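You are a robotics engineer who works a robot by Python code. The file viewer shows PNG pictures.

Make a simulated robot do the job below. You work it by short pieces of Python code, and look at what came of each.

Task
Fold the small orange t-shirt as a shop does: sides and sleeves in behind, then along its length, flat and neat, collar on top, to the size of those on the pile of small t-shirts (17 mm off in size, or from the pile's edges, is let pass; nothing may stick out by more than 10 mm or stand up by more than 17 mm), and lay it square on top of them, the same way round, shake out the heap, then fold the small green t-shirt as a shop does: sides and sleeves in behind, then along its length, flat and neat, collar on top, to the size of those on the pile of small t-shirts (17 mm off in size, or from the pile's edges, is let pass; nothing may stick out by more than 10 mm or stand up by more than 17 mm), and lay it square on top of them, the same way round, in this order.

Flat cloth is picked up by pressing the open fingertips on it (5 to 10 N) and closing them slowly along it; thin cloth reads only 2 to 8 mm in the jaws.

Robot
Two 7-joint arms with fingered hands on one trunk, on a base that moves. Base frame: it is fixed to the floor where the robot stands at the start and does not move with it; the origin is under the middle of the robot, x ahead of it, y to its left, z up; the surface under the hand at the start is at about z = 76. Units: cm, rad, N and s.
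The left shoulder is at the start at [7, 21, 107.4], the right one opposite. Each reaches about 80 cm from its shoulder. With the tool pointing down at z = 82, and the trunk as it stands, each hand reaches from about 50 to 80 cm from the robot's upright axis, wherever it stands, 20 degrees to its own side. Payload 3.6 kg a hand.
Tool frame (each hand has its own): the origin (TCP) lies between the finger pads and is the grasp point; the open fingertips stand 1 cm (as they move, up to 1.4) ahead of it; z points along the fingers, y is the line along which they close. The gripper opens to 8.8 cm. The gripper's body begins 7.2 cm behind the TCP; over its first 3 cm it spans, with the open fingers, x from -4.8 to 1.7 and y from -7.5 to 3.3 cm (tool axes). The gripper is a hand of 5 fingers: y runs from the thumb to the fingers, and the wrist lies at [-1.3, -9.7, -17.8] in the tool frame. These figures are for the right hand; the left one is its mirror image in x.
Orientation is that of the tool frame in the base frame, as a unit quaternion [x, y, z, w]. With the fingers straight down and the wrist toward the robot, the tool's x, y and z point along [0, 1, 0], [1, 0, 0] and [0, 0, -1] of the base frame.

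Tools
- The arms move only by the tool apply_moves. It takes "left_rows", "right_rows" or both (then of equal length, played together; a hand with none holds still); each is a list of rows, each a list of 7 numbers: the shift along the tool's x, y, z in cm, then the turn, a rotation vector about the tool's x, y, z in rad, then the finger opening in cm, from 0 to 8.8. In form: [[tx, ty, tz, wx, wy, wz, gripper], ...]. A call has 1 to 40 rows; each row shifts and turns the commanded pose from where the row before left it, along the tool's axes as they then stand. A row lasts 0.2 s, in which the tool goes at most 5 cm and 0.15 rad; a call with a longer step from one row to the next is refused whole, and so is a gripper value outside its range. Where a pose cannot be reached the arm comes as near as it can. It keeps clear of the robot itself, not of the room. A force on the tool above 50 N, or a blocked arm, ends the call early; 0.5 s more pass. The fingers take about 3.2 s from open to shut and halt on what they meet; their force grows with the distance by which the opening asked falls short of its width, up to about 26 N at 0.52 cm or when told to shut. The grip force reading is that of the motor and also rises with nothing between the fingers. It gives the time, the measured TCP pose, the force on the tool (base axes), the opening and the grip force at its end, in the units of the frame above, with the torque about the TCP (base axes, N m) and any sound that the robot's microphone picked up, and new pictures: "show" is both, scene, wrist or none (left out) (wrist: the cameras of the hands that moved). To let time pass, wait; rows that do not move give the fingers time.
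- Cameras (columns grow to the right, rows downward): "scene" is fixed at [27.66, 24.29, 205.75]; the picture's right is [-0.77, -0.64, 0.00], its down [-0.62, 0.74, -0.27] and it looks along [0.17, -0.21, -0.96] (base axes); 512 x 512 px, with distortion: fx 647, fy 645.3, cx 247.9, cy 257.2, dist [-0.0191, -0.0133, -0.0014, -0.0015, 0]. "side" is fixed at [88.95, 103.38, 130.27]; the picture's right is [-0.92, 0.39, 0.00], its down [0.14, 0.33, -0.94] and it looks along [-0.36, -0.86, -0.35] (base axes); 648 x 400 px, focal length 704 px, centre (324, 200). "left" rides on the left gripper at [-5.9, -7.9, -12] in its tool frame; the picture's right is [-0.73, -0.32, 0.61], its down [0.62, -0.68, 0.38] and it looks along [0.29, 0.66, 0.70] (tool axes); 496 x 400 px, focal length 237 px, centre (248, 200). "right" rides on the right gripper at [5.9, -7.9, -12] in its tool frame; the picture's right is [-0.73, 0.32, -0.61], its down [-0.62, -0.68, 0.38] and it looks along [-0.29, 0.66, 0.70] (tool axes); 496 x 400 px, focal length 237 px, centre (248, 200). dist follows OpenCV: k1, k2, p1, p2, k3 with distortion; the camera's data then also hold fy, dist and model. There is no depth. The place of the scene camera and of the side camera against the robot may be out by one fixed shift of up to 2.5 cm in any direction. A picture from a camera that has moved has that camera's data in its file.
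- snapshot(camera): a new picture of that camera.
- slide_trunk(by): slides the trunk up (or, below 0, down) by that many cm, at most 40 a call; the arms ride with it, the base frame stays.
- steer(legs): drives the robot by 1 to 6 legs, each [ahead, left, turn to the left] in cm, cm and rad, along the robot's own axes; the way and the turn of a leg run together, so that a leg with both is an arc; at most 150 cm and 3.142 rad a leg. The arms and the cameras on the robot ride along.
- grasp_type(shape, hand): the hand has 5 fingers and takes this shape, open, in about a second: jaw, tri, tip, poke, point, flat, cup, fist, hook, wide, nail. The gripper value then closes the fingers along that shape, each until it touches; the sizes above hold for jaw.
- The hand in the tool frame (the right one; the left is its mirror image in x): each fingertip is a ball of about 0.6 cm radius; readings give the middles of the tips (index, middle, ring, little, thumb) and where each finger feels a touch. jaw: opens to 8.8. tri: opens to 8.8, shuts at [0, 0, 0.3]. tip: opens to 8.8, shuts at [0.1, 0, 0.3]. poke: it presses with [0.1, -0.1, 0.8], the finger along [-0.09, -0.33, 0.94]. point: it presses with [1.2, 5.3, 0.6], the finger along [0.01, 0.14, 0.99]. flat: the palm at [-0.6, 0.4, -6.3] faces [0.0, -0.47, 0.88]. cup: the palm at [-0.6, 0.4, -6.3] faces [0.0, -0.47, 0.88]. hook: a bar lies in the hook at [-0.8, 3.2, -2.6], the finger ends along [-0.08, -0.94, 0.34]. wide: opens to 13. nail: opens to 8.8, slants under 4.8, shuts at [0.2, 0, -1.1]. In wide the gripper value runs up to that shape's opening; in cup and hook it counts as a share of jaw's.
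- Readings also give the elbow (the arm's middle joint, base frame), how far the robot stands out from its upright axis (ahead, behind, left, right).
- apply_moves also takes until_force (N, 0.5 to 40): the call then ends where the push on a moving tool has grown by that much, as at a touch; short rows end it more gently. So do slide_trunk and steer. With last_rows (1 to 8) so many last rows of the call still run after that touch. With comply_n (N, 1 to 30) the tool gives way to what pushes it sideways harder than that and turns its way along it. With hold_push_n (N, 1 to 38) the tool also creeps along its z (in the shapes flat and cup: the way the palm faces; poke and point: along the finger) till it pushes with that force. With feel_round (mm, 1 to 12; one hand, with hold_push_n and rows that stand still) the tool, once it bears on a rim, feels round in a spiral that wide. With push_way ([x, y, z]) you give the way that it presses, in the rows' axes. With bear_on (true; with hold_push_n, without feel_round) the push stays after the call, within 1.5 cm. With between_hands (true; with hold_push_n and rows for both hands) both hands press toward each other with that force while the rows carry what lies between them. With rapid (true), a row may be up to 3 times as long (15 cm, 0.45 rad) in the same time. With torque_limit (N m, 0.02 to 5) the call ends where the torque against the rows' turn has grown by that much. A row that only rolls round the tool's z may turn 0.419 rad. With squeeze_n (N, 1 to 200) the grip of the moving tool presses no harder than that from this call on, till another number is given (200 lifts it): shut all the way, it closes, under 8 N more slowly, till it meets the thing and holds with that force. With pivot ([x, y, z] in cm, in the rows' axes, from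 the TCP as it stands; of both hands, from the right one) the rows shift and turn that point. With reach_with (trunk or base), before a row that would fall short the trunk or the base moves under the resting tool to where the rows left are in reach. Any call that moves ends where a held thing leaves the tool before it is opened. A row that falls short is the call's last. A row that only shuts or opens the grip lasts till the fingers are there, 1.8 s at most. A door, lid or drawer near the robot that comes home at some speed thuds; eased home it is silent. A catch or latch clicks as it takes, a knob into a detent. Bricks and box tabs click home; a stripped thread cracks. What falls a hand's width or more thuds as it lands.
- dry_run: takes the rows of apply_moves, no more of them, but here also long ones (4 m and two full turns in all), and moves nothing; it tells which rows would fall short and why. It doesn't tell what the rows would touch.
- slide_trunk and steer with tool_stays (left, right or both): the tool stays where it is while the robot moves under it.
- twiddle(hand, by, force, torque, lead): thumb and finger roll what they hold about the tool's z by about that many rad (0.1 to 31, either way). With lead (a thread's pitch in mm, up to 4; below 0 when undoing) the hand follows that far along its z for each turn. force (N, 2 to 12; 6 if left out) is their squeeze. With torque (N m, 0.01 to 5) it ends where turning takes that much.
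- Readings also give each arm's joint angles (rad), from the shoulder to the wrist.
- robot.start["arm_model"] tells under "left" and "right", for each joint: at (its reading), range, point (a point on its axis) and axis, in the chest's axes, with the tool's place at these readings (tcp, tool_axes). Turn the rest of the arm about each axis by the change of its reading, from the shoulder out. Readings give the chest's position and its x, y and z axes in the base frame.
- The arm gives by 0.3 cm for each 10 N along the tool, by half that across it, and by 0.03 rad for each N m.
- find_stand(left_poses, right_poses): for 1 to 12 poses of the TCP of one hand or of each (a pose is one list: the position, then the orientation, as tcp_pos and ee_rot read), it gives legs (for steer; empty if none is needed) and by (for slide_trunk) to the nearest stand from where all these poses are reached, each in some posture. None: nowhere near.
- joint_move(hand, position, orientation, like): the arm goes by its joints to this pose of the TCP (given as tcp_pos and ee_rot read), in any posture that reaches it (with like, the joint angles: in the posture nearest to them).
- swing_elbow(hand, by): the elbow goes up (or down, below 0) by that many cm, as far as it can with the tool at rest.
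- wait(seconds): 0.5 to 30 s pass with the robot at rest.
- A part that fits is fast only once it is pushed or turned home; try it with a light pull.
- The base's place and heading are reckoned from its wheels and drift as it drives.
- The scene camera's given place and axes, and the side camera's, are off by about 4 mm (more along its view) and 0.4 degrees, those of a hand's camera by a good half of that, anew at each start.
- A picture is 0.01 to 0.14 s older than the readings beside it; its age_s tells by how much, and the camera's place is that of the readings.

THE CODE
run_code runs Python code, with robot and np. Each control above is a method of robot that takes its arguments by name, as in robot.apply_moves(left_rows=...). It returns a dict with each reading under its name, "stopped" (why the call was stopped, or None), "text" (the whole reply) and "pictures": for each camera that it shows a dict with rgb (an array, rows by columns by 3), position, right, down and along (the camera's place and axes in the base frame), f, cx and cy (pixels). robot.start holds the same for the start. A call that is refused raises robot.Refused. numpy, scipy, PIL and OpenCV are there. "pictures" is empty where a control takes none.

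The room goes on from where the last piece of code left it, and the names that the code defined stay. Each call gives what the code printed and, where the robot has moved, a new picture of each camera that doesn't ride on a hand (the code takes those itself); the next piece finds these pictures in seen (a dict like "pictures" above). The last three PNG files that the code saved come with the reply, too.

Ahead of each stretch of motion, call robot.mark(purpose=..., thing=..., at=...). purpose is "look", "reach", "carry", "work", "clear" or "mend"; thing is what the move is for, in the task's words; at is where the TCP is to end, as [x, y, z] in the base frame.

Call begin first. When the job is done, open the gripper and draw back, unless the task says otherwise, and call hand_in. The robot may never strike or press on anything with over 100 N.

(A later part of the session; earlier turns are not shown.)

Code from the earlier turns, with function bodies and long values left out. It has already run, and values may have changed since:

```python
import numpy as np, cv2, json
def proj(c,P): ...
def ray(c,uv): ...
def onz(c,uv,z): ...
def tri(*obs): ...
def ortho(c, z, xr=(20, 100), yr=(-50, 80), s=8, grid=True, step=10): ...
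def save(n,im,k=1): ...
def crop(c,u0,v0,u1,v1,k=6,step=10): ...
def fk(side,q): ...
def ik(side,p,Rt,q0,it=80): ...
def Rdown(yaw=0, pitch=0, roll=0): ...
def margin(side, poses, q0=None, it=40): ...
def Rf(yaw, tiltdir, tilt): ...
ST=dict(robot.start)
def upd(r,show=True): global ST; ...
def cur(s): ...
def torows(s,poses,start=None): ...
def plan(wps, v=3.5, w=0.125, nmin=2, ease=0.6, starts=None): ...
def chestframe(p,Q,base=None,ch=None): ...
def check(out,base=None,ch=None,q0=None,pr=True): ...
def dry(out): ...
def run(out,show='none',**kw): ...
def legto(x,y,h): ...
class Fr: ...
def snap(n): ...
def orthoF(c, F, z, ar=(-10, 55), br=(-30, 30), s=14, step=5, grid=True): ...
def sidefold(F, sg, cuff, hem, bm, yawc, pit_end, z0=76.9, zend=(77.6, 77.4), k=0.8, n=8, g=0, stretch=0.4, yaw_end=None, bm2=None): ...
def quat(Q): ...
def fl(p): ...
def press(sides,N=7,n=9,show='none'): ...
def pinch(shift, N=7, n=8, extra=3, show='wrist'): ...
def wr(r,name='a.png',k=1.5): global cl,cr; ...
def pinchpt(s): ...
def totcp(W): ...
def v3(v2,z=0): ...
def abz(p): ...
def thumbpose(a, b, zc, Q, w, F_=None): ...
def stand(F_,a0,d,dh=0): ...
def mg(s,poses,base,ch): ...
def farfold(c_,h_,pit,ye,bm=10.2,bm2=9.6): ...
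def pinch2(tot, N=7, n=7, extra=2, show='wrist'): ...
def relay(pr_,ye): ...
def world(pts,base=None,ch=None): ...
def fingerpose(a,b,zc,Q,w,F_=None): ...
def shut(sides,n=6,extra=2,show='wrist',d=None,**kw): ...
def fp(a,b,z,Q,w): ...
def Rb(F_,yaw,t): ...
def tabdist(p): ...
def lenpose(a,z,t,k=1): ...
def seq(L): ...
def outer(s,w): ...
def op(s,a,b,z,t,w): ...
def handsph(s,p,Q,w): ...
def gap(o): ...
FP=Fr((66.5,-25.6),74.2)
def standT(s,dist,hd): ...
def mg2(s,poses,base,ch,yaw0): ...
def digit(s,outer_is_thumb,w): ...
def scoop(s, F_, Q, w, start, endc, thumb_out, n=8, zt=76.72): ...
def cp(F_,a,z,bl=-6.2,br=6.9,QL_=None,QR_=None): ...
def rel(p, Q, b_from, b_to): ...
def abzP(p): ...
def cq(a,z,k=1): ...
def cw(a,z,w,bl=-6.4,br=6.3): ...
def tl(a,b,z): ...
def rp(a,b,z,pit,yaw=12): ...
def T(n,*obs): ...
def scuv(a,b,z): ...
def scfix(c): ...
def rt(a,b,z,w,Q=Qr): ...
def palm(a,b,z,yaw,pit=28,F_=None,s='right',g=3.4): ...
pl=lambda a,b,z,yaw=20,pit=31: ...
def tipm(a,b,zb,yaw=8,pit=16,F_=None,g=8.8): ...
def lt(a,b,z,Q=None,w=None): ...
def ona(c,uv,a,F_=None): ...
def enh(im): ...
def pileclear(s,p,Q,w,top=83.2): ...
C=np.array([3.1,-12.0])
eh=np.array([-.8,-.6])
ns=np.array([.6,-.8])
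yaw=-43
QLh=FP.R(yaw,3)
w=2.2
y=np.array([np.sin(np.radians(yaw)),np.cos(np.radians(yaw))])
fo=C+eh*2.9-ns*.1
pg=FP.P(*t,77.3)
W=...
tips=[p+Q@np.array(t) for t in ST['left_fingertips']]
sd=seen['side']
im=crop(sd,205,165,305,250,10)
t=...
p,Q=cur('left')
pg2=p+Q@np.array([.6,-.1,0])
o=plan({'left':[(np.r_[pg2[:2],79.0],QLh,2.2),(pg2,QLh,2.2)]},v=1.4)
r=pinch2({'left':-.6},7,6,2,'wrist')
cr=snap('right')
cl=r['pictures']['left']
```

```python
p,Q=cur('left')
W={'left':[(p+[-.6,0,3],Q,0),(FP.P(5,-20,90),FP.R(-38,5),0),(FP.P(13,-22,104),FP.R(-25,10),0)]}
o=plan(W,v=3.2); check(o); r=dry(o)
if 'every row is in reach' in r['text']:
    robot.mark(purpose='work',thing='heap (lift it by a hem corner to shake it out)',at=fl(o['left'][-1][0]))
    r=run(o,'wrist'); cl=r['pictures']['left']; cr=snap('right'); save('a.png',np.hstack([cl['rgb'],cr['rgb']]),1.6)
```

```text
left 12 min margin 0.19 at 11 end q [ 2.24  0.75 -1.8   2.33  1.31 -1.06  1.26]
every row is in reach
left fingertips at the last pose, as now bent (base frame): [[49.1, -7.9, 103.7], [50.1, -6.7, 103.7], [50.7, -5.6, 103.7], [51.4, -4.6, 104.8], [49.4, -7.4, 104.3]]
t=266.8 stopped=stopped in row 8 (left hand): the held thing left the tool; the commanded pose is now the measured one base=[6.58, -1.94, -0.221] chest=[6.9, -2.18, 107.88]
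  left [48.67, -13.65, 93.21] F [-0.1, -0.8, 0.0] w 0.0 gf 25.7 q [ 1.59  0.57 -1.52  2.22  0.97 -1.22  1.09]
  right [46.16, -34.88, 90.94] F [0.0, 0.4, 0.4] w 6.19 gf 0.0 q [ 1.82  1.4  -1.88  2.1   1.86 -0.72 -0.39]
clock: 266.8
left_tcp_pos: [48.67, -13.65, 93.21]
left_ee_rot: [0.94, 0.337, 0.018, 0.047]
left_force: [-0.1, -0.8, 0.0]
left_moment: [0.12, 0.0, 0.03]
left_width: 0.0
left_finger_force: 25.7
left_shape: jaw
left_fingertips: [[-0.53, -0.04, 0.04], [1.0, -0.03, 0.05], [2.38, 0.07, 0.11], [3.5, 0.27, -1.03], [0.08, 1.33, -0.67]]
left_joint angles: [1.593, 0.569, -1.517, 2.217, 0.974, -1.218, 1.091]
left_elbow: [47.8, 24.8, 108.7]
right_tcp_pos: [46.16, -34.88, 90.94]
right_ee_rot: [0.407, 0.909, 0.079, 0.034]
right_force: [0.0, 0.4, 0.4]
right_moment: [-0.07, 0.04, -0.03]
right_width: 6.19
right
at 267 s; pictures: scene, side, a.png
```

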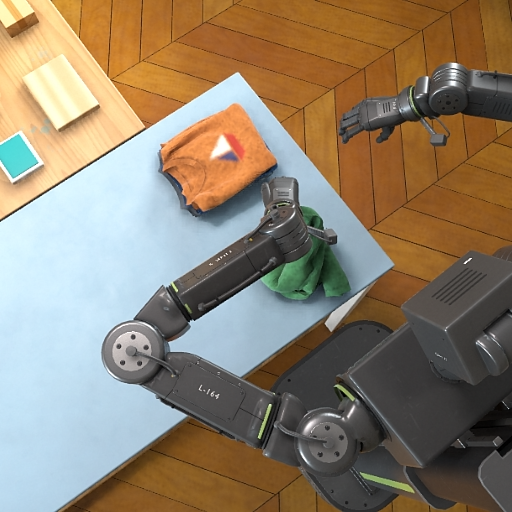

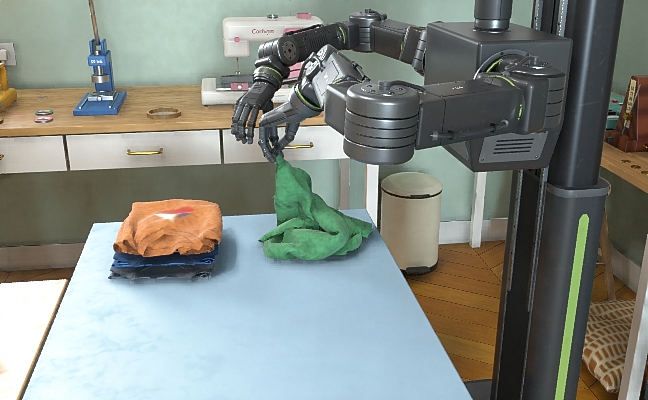

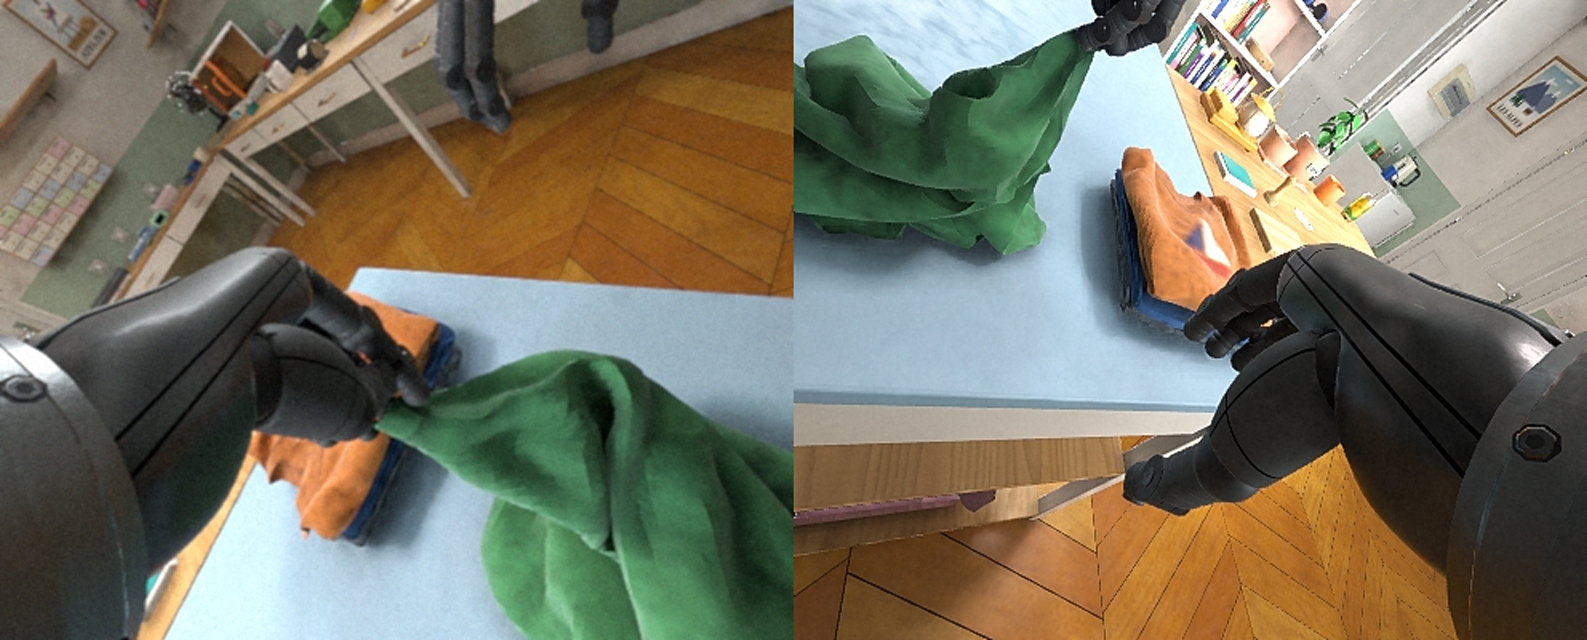

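```python
print(r['text'][600:1500])
cl=snap('left'); cr=snap('right'); sd=snap('side')
save('a.png',crop(cl,190,190,320,310,8)); save('b.png',crop(cr,130,0,250,90,9)); save('c.png',crop(sd,245,110,345,210,10))
```

```text
_finger_force: 0.0
right_shape: jaw
right_fingertips: [[0.5, 3.64, 0.39], [-0.94, 3.59, 0.29], [-2.36, 3.62, 0.02], [-3.56, 3.81, -1.04], [0.02, -3.65, 0.34]]
right_joint angles: [1.82, 1.401, -1.876, 2.101, 1.861, -0.716, -0.391]
right_elbow: [10.2, -54.8, 109.0]
left joints allow a turn about the tool's z of: [2.269, -2.094]
trunk travel left (down, up): [-61.5, 32.5]
robot x, y, heading: [6.58, -1.94, -0.221]
stands out: [51.0, 27.0, 41.0, 58.0]
chest position: [6.9, -2.18, 107.88]
chest axes: [[0.9764, -0.2158, -0.0025], [0.2158, 0.9764, 0.001], [0.0022, -0.0015, 1.0]]
stops so far: 2
stopped in row 8 (left hand): the held thing left the tool; the commanded pose is now the measured one
at 267 s; pictures: a.png, b.png, c.png
```

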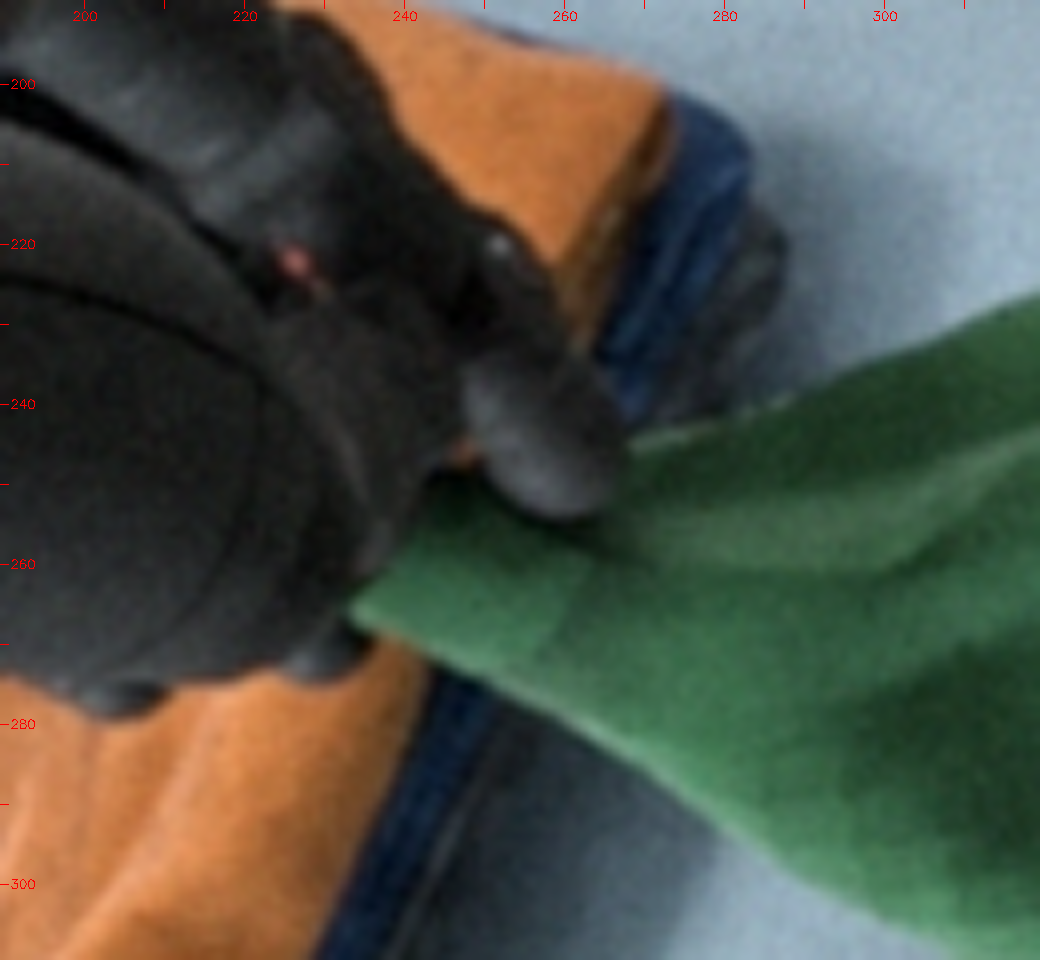

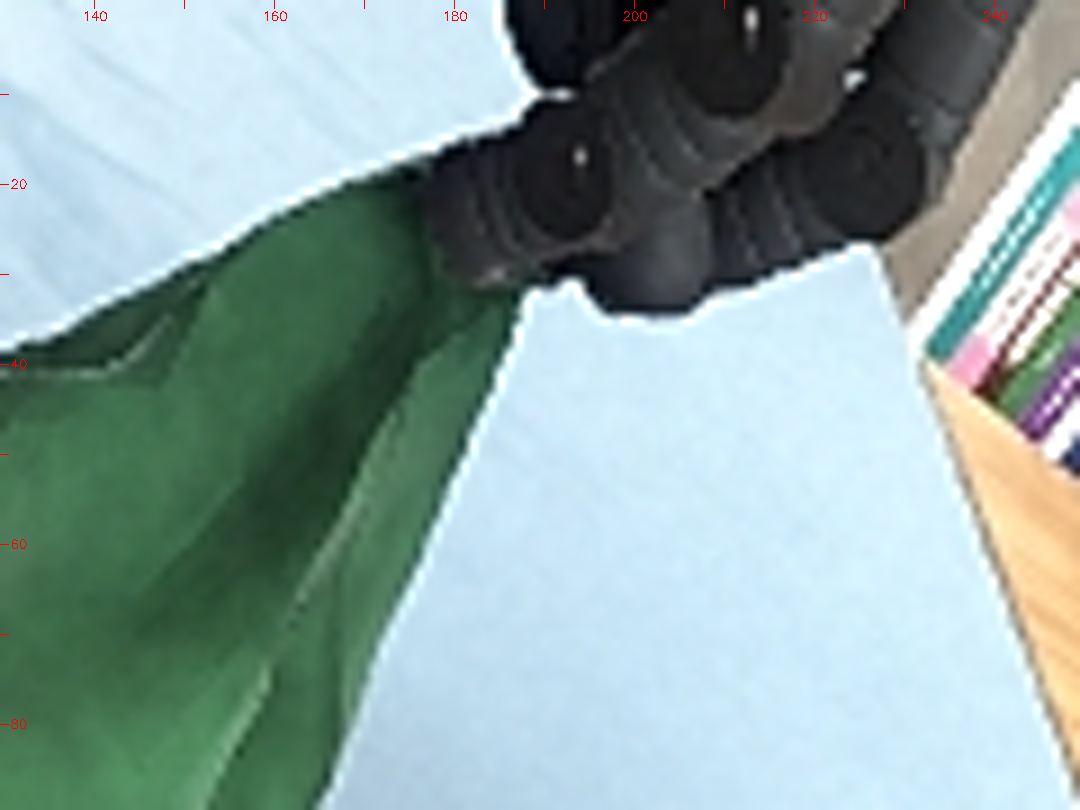

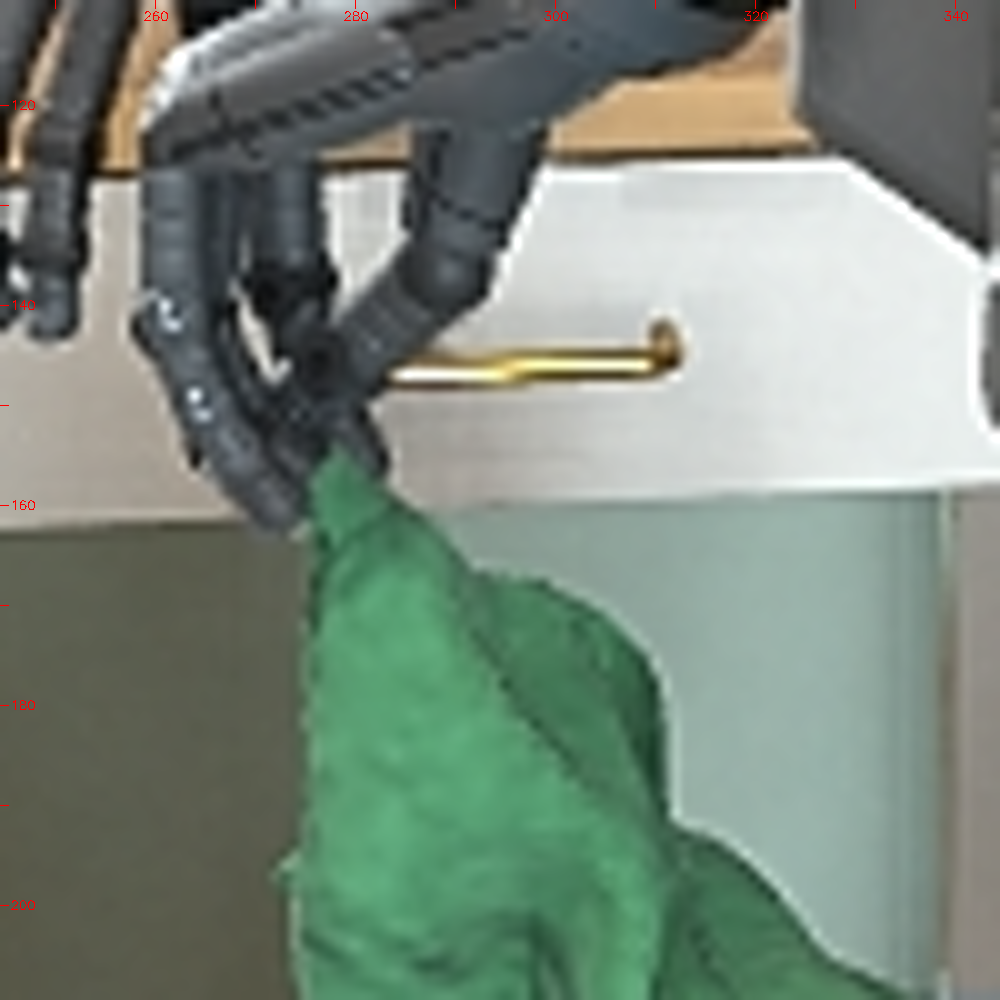

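```python
W={'left':[(FP.P(18,-21,91),FP.R(-36,8),0),(FP.P(32,-20,84),FP.R(-38,10),0),(FP.P(44,-19,79.5),FP.R(-40,12),0),(FP.P(50,-18.5,77.8),FP.R(-40,12),0)]}
o=plan(W,v=3.0); check(o); r=dry(o)
if 'every row is in reach' in r['text']:
    robot.mark(purpose='mend',thing='heap (draw the hem corner out to grip it anew)',at=fl(o['left'][-1][0]))
    r=run(o,'both'); cl=r['pictures']['left']; cr=snap('right'); sc=r['pictures']['scene']; save('a.png',np.hstack([cl['rgb'],cr['rgb']]),1.6)
    save('b.png',orthoF(scfix(sc),FP,77,(-8,70),(-42,16),14))
```

```text
left 18 min margin 0.15 at 4 end q [ 0.65  1.46 -1.04  1.59  2.32 -0.63 -1.19]
every row is in reach
left fingertips at the last pose, as now bent (base frame): [[61.8, 27.3, 77.6], [63.1, 28.1, 77.6], [64.2, 28.8, 77.6], [65.2, 29.5, 78.7], [63.1, 26.5, 78.5]]
t=271.7 stopped=None base=[6.58, -1.94, -0.221] chest=[6.86, -2.03, 107.76]
  left [62.31, 27.59, 77.69] F [1.0, -1.4, 0.7] w 0.0 gf 25.8 q [ 1.15  1.47 -1.58  1.58  2.44 -0.6  -1.28]
  right [46.17, -34.76, 90.97] F [0.6, 0.3, 0.1] w 6.19 gf 0.1 q [ 1.82  1.4  -1.87  2.1   1.86 -0.72 -0.39]
at 272 s; pictures: scene, side, a.png, b.png
```

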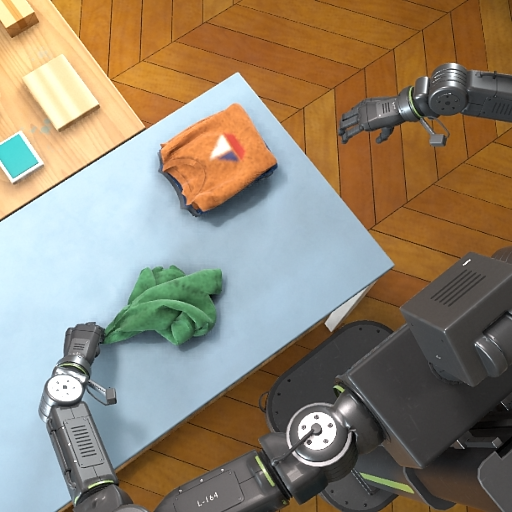

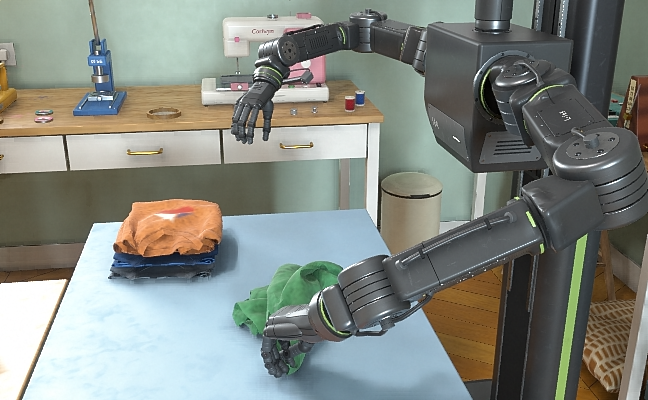

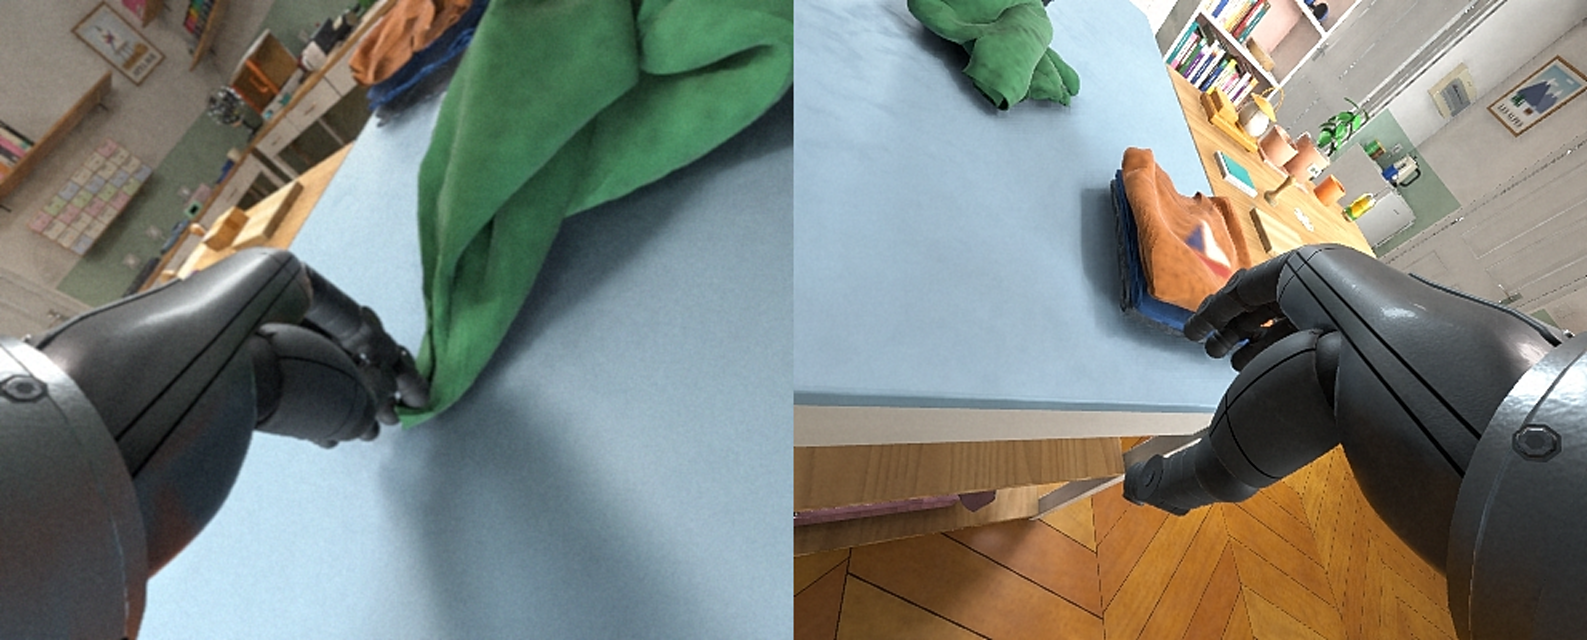

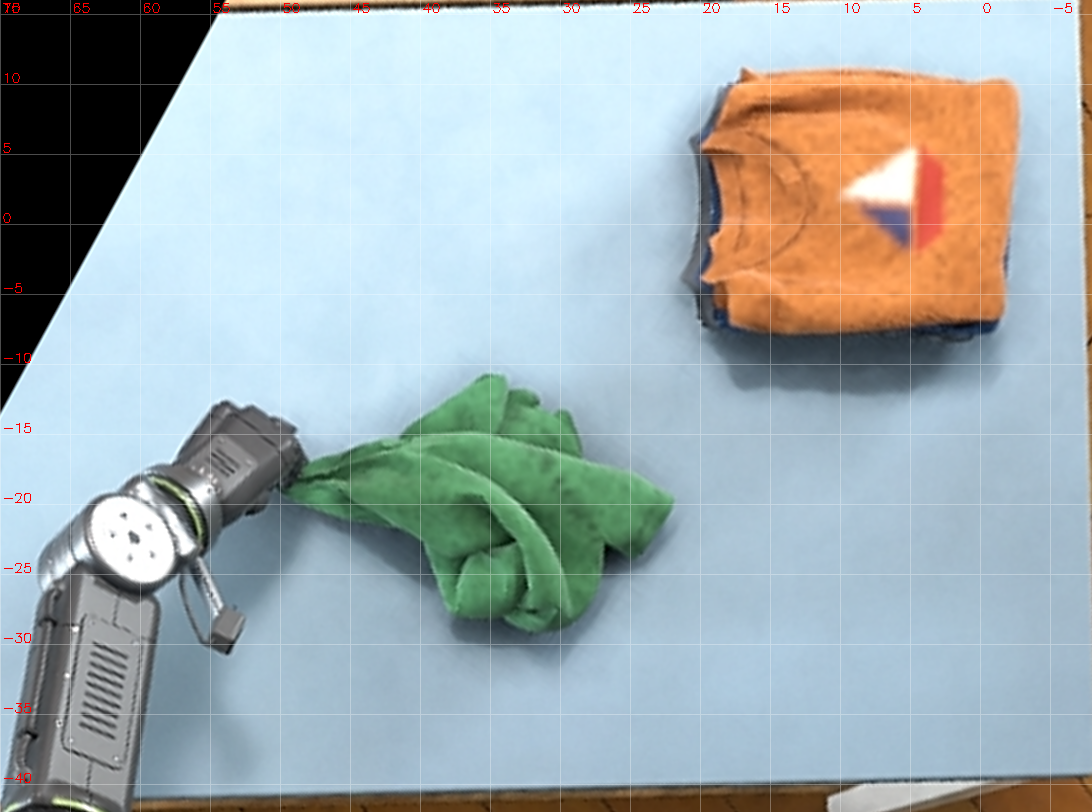

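```python
def standP(a,b,dh=0): p=FP.P(a,b,0); return [p[0],p[1],np.radians(FP.h+dh)]
tg=standP(36,-75); leg=legto(*tg); print(tg,leg)
leg=[leg[0]/1.02,leg[1]/1.02,leg[2]]
robot.mark(purpose='reach',thing='heap (sleeve of the small green t-shirt)',at=fl(FP.P(23,-21,79)))
r=upd(robot.steer(legs=[leg],tool_stays='left')); print(FP.ab(np.r_[ST['robot x, y, heading'][:2],0]))
sc=snap('scene'); cl=snap('left'); cr=snap('right'); save('a.png',np.hstack([cl['rgb'],cr['rgb']]),1.6); save('b.png',orthoF(scfix(sc),FP,78,(15,60),(-35,-5),28))
```

```text
[np.float64(4.135739378764271), np.float64(29.460866295097354), np.float64(-0.275762021815104)] [-10.089942377860508, 29.84007068679209, -0.054762021815104006]
t=279.2 stopped=None base=[3.92, 29.37, -0.271] chest=[4.25, 29.29, 107.91]
  left [62.14, 28.27, 77.69] F [0.3, -0.6, 0.9] w 0.0 gf 26.1 q [ 1.39  0.91 -1.8   1.76  1.02 -0.4   0.47]
  right [41.77, -5.4, 90.93] F [0.1, 0.3, 0.5] w 6.19 gf 0.1 q [ 1.82  1.4  -1.88  2.1   1.86 -0.71 -0.39]
[ 35.85 -75.18]
at 279 s; pictures: scene, side, a.png, b.png
```

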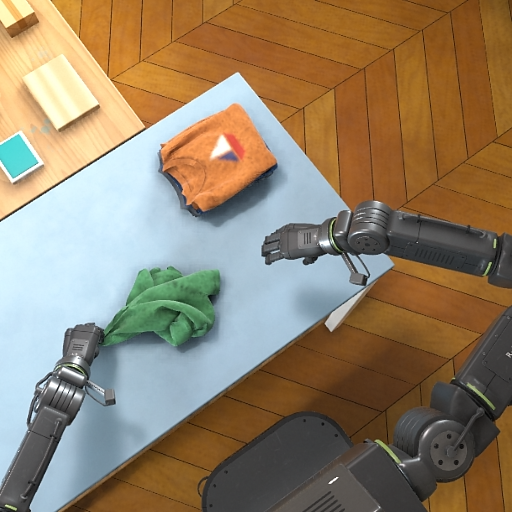

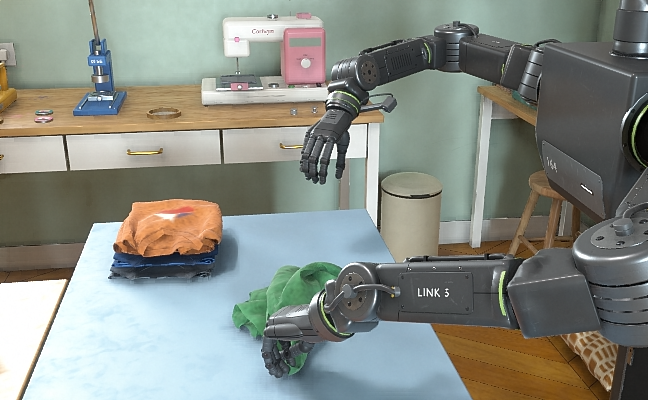

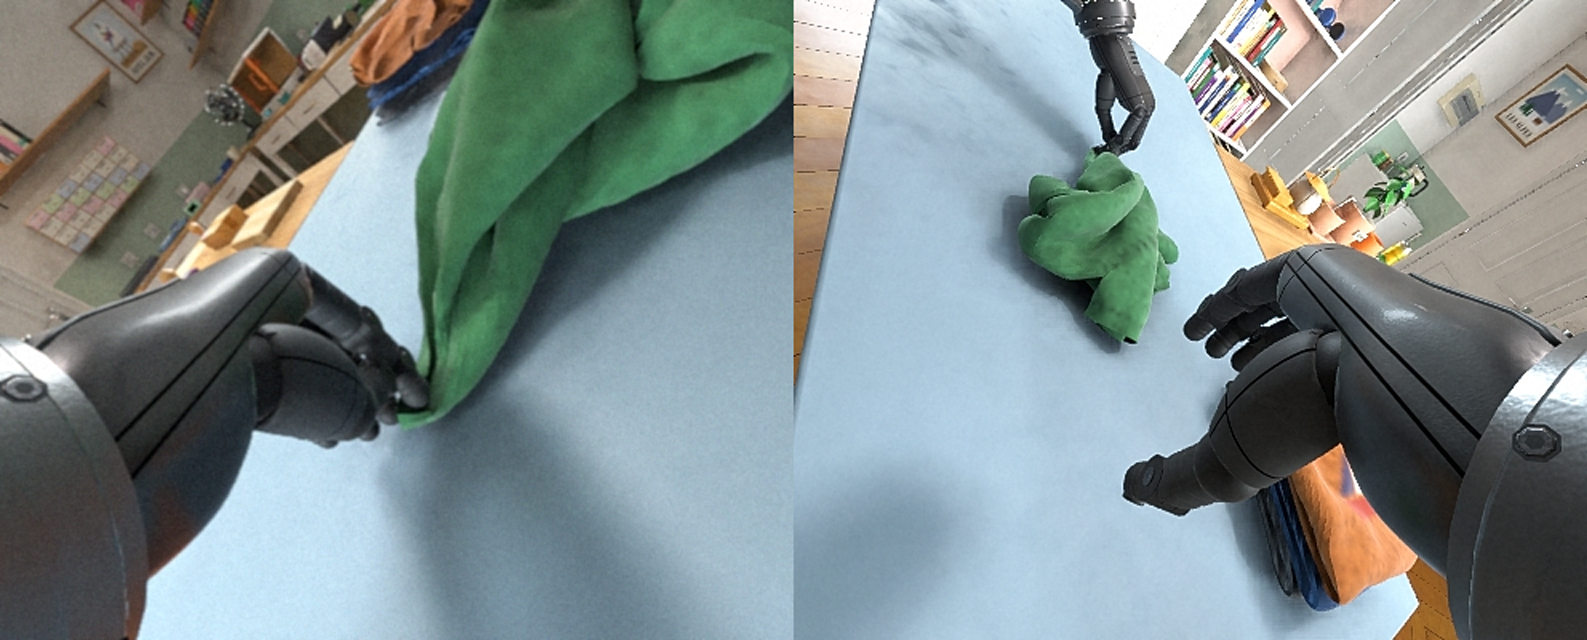

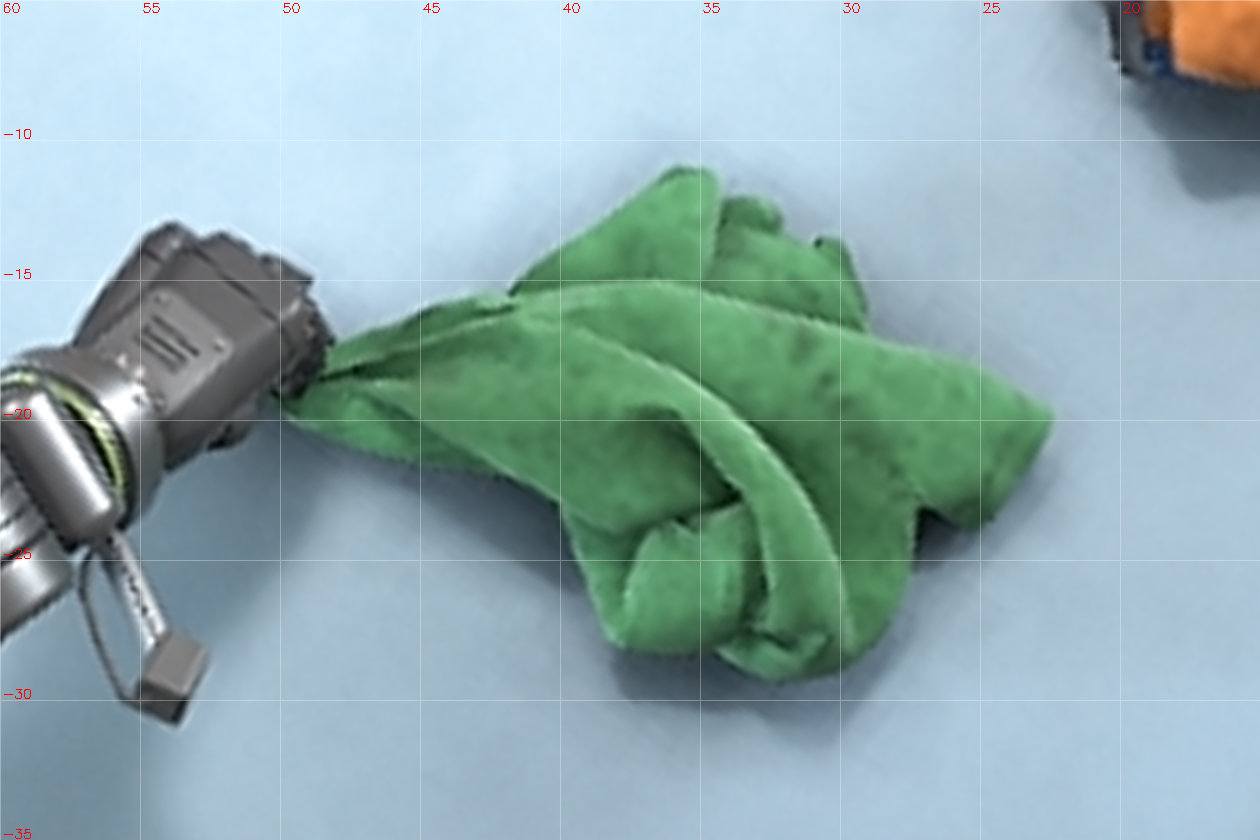

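```python
save('a.png',enh(crop(cr,130,85,250,225,8))); save('b.png',crop(cl,230,0,496,280,4)); save('c.png',crop(cr,165,160,235,225,15))
```

```text
at 279 s; pictures: a.png, b.png, c.png
```

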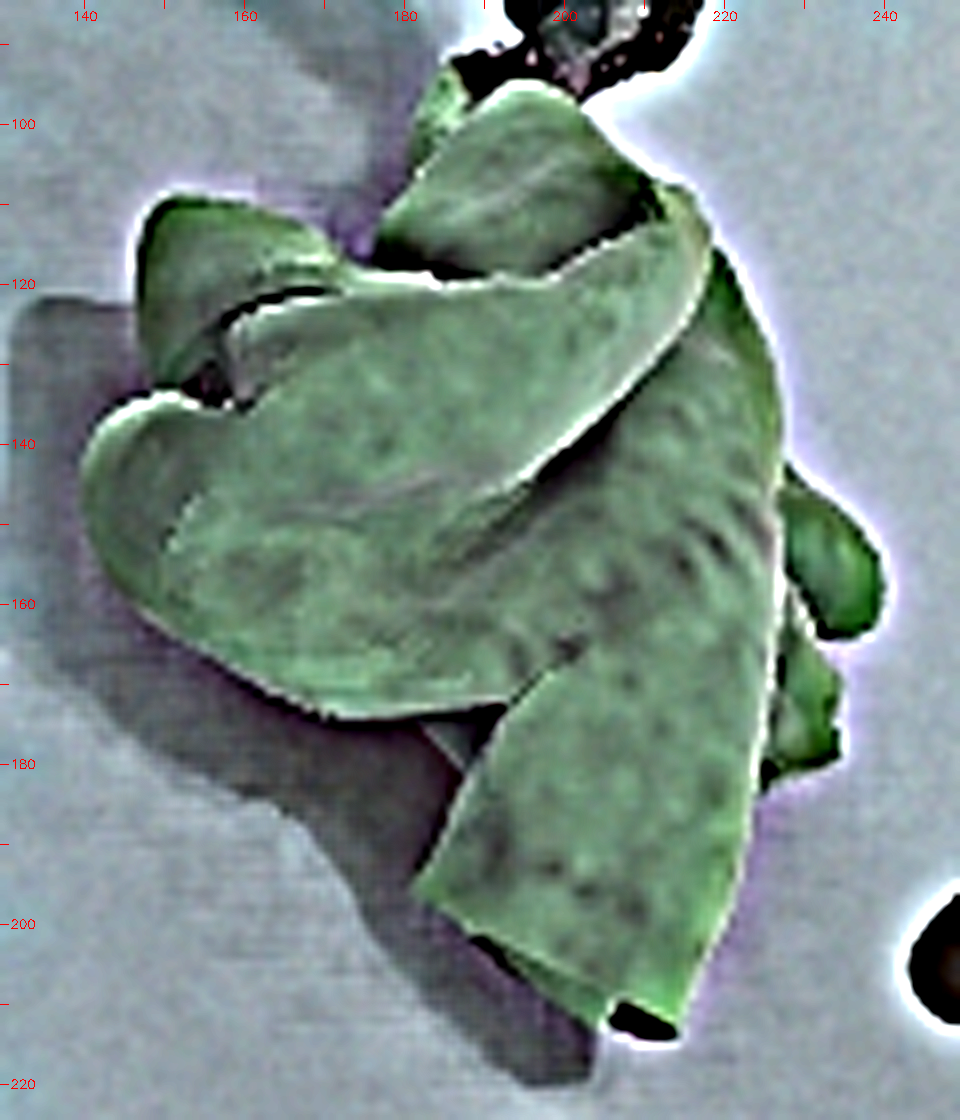

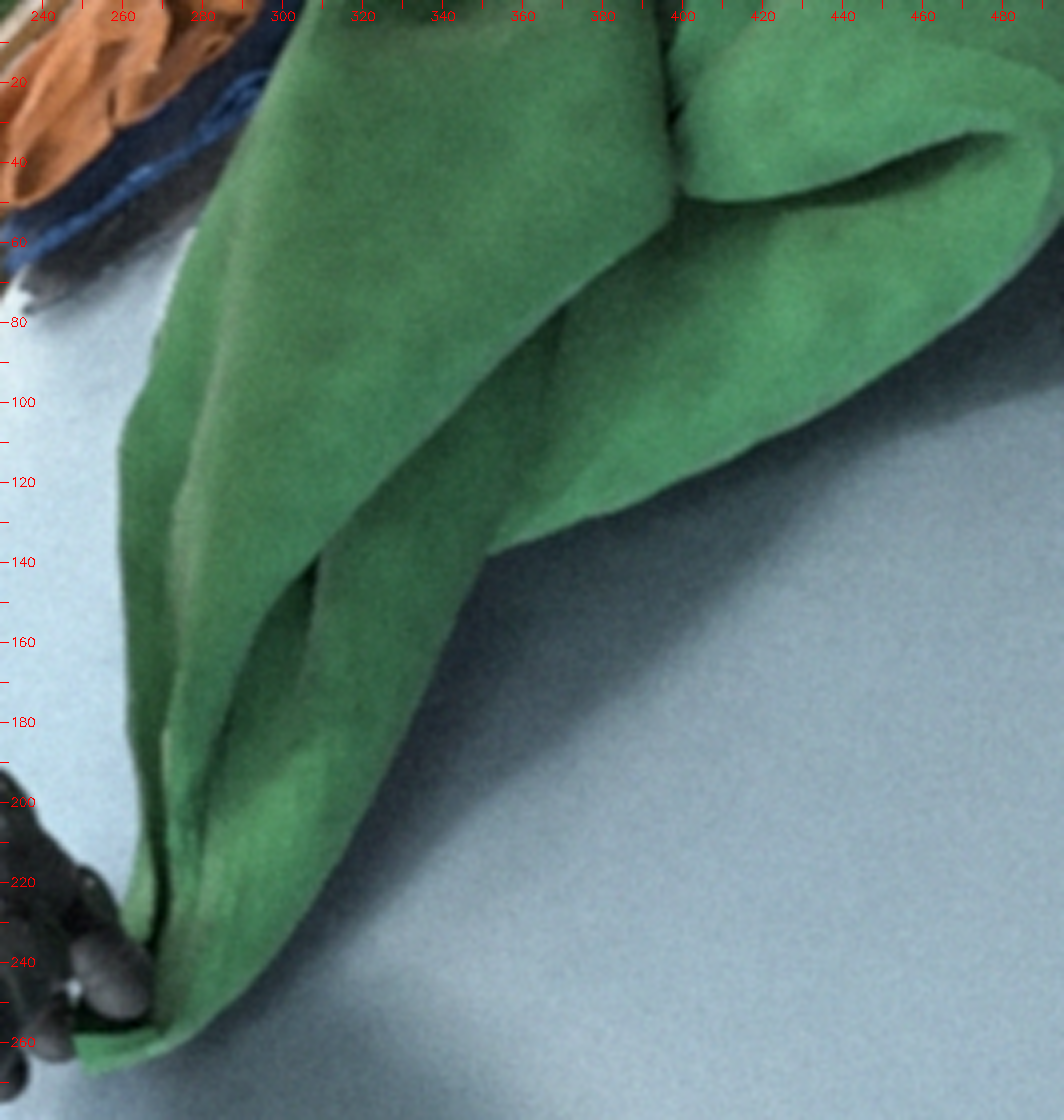

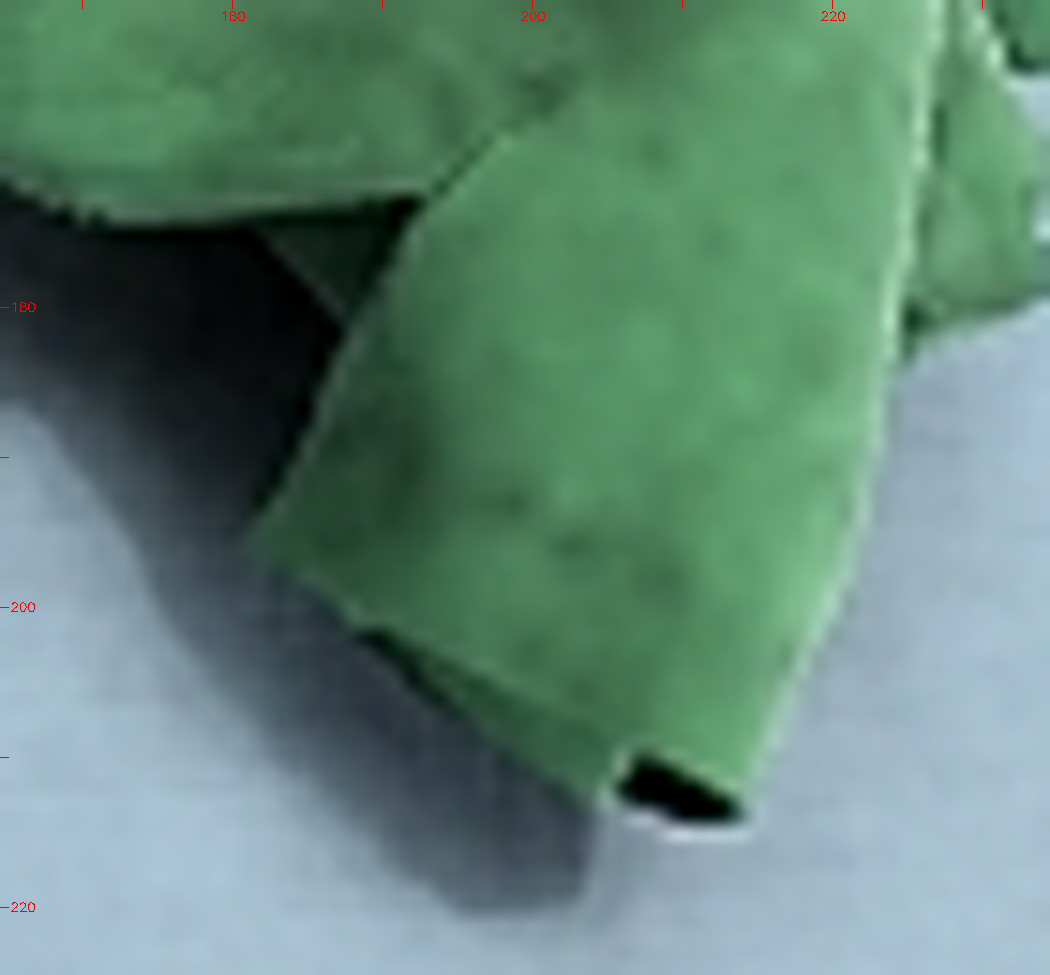

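```python
s2=scfix(sc)
im=crop(sc,185,225,335,305,8)
p,Q=cur('right')
for t in ST['right_fingertips']:
    uv=proj(s2,(p+Q@np.array(t))[None])[0]; cv2.circle(im,(int((uv[0]-185+.5)*8),int((uv[1]-225+.5)*8)),4,(255,255,0),-1)
save('a.png',im)
def scab(a,b,z): return proj(s2,FP.P(a,b,z)[None])[0]
T('cuff low',(cr,(181,195.5)),(s2,scab(25,-23.9,78)))
T('cuff fold',(cr,(214.5,213)),(s2,scab(22.4,-19.8,78)))
T('pit',(cr,(193,173)),(s2,scab(27.3,-23.1,78)))
for uv in ((205,213),(207,210),(210,214)): print(uv,[ona(cr,uv,a).round(1) for a in (22.8,23.5,24.2)])
print(abzP(np.array(cr['position'])))
```

```text
cuff low [ 25.22 -24.34  77.84] [0.51 0.51]
cuff fold [ 22.68 -20.24  78.75] [0.31 0.31]
pit [ 27.58 -23.83  80.28] [0.26 0.26]
(205, 213) [array([ 22.8, -21.9,  78.4]), array([ 23.5, -21.1,  77.3]), array([ 24.2, -20.2,  76.2])]
(207, 210) [array([ 22.8, -22.1,  79.2]), array([ 23.5, -21.3,  78.2]), array([ 24.2, -20.4,  77.1])]
(210, 214) [array([ 22.8, -21. ,  78.4]), array([ 23.5, -20.1,  77.3]), array([ 24.2, -19.3,  76.2])]
[  8.05 -39.85 101.56]
at 279 s; pictures: a.png
```

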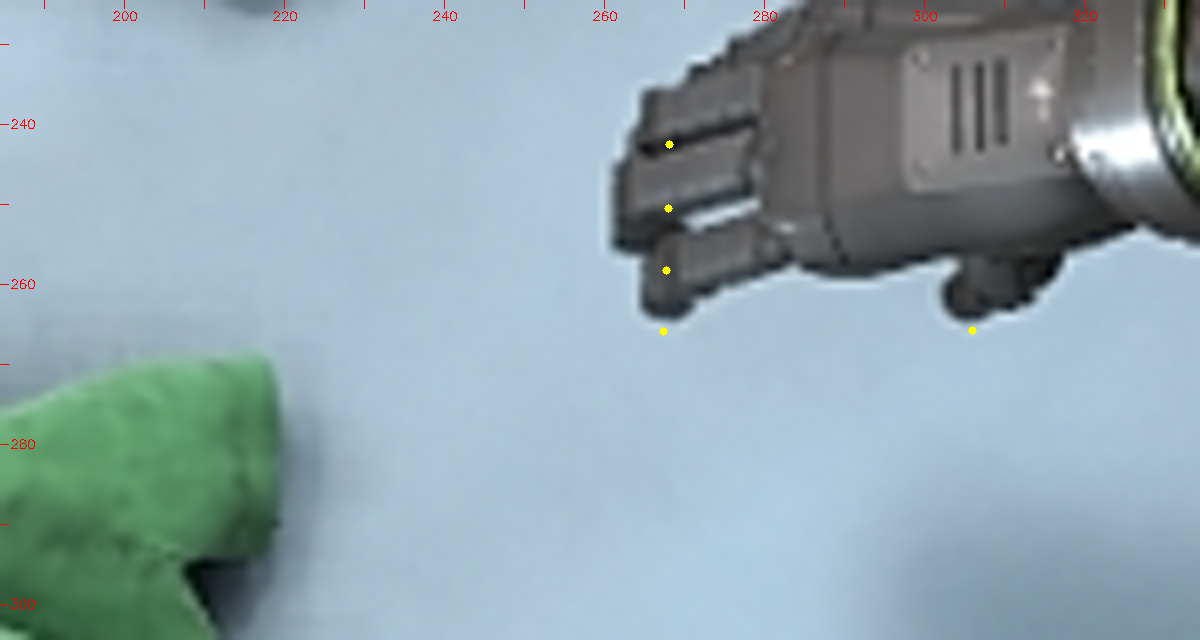

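```python
SOFF=[-.75,-.5]
s2old=s2
def scfix(c):
    c2=dict(c); c2['position']=np.array(c['position'])+SOFF[0]*np.r_[FP.a[:2],0]+SOFF[1]*np.r_[FP.b[:2],0]; return c2
s2=scfix(sc)
T('cuff low',(cr,(181,195.5)),(s2,(217,293.5)))
T('cuff fold',(cr,(214.5,213)),(s2,(218,268.8)))
T('cuff mid',(cr,(198,205)),(s2,(219.5,282)))
T('pit',(cr,(193,173)),(s2,(207.5,295)))
for uv in ((205,213),(207,210),(210,214)): print(uv,[ona(cr,uv,a).round(1) for a in (23,23.5,24)])
```

```text
cuff low [ 25.75 -24.45  77.3 ] [0.06 0.06]
cuff fold [ 22.83 -20.54  78.74] [0. 0.]
cuff mid [ 24.02 -22.83  78.31] [0.09 0.09]
pit [ 27.67 -24.16  80.27] [0.06 0.06]
(205, 213) [array([ 23. , -21.7,  78.1]), array([ 23.5, -21.1,  77.3]), array([ 24. , -20.5,  76.5])]
(207, 210) [array([ 23. , -21.9,  78.9]), array([ 23.5, -21.3,  78.2]), array([ 24. , -20.7,  77.4])]
(210, 214) [array([ 23. , -20.8,  78. ]), array([ 23.5, -20.1,  77.3]), array([ 24. , -19.5,  76.5])]
at 279 s; pictures: none, as the robot has not moved
```

```python
QRc=FP.R(53,48); din=np.array([.8,.6]); ce=np.array([23.8,-21.9])
def rth(d,z,w,Q=None): Q=QRc if Q is None else Q; return (thumbpose(*(ce+din*d),z,Q,w,FP),Q,w)
pl_,Ql=cur('left')
W={'right':[rth(-6,83,7,FP.R(56,28)),rth(-3.2,77.6,7.5),rth(-1,76.65,7.5),rth(2.3,76.65,7.5)],
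   'left':[(pl_+[0,0,.3],Ql,2.2),(pl_+[0,0,2.5]+np.r_[FP.a[:2],0]*1.0,Ql,3.6),(pl_+[0,0,5]+np.r_[FP.a[:2],0]*1.0,FP.R(-34,8),4.5),(pl_+[0,0,6],FP.R(-30,5),4.5)]}
o=plan(W,v=2.6); check(o); print(gap(o).min()); r=dry(o)
if 'every row is in reach' in r['text']:
    robot.mark(purpose='reach',thing='heap (cuff of the small green t-shirt)',at=fl(o['right'][-1][0]))
    r=run(o,'both'); wr(r,'a.png',1.6); sc=r['pictures']['scene']; save('b.png',orthoF(scfix(sc),FP,77,(15,60),(-35,-5),28))
```

```text
right 13 min margin 0.43 at 0 end q [ 0.35  0.59 -0.53  1.65  1.85 -0.47 -1.17]
left 13 min margin 0.55 at 12 end q [ 1.31  0.89 -1.47  1.84  1.02 -0.86  0.57]
16.234800661454404
every row is in reach
left fingertips at the last pose, as now bent (base frame): [[61.7, 28.1, 83.7], [62.9, 29.0, 83.6], [63.8, 29.9, 83.6], [64.6, 30.8, 84.7], [63.1, 27.4, 84.4]]
right fingertips at the last pose, as now bent (base frame): [[57.8, 8.3, 82.5], [58.6, 7.1, 82.5], [59.2, 5.8, 82.7], [59.5, 4.4, 83.6], [54.2, 4.9, 77.2]]
t=282.5 stopped=None base=[3.92, 29.35, -0.271] chest=[4.25, 29.34, 107.9]
  left [62.13, 28.33, 83.71] F [0.1, -0.1, -0.5] w 4.47 gf 0.1 q [ 1.53  0.89 -1.75  1.85  1.04 -0.74  0.67]
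  right [55.93, 6.23, 80.1] F [-0.8, 0.5, 3.5] w 7.12 gf 0.1 q [ 0.54  0.77 -0.87  1.66  2.38 -0.26 -1.51]
at 283 s; pictures: scene, side, a.png, b.png
```

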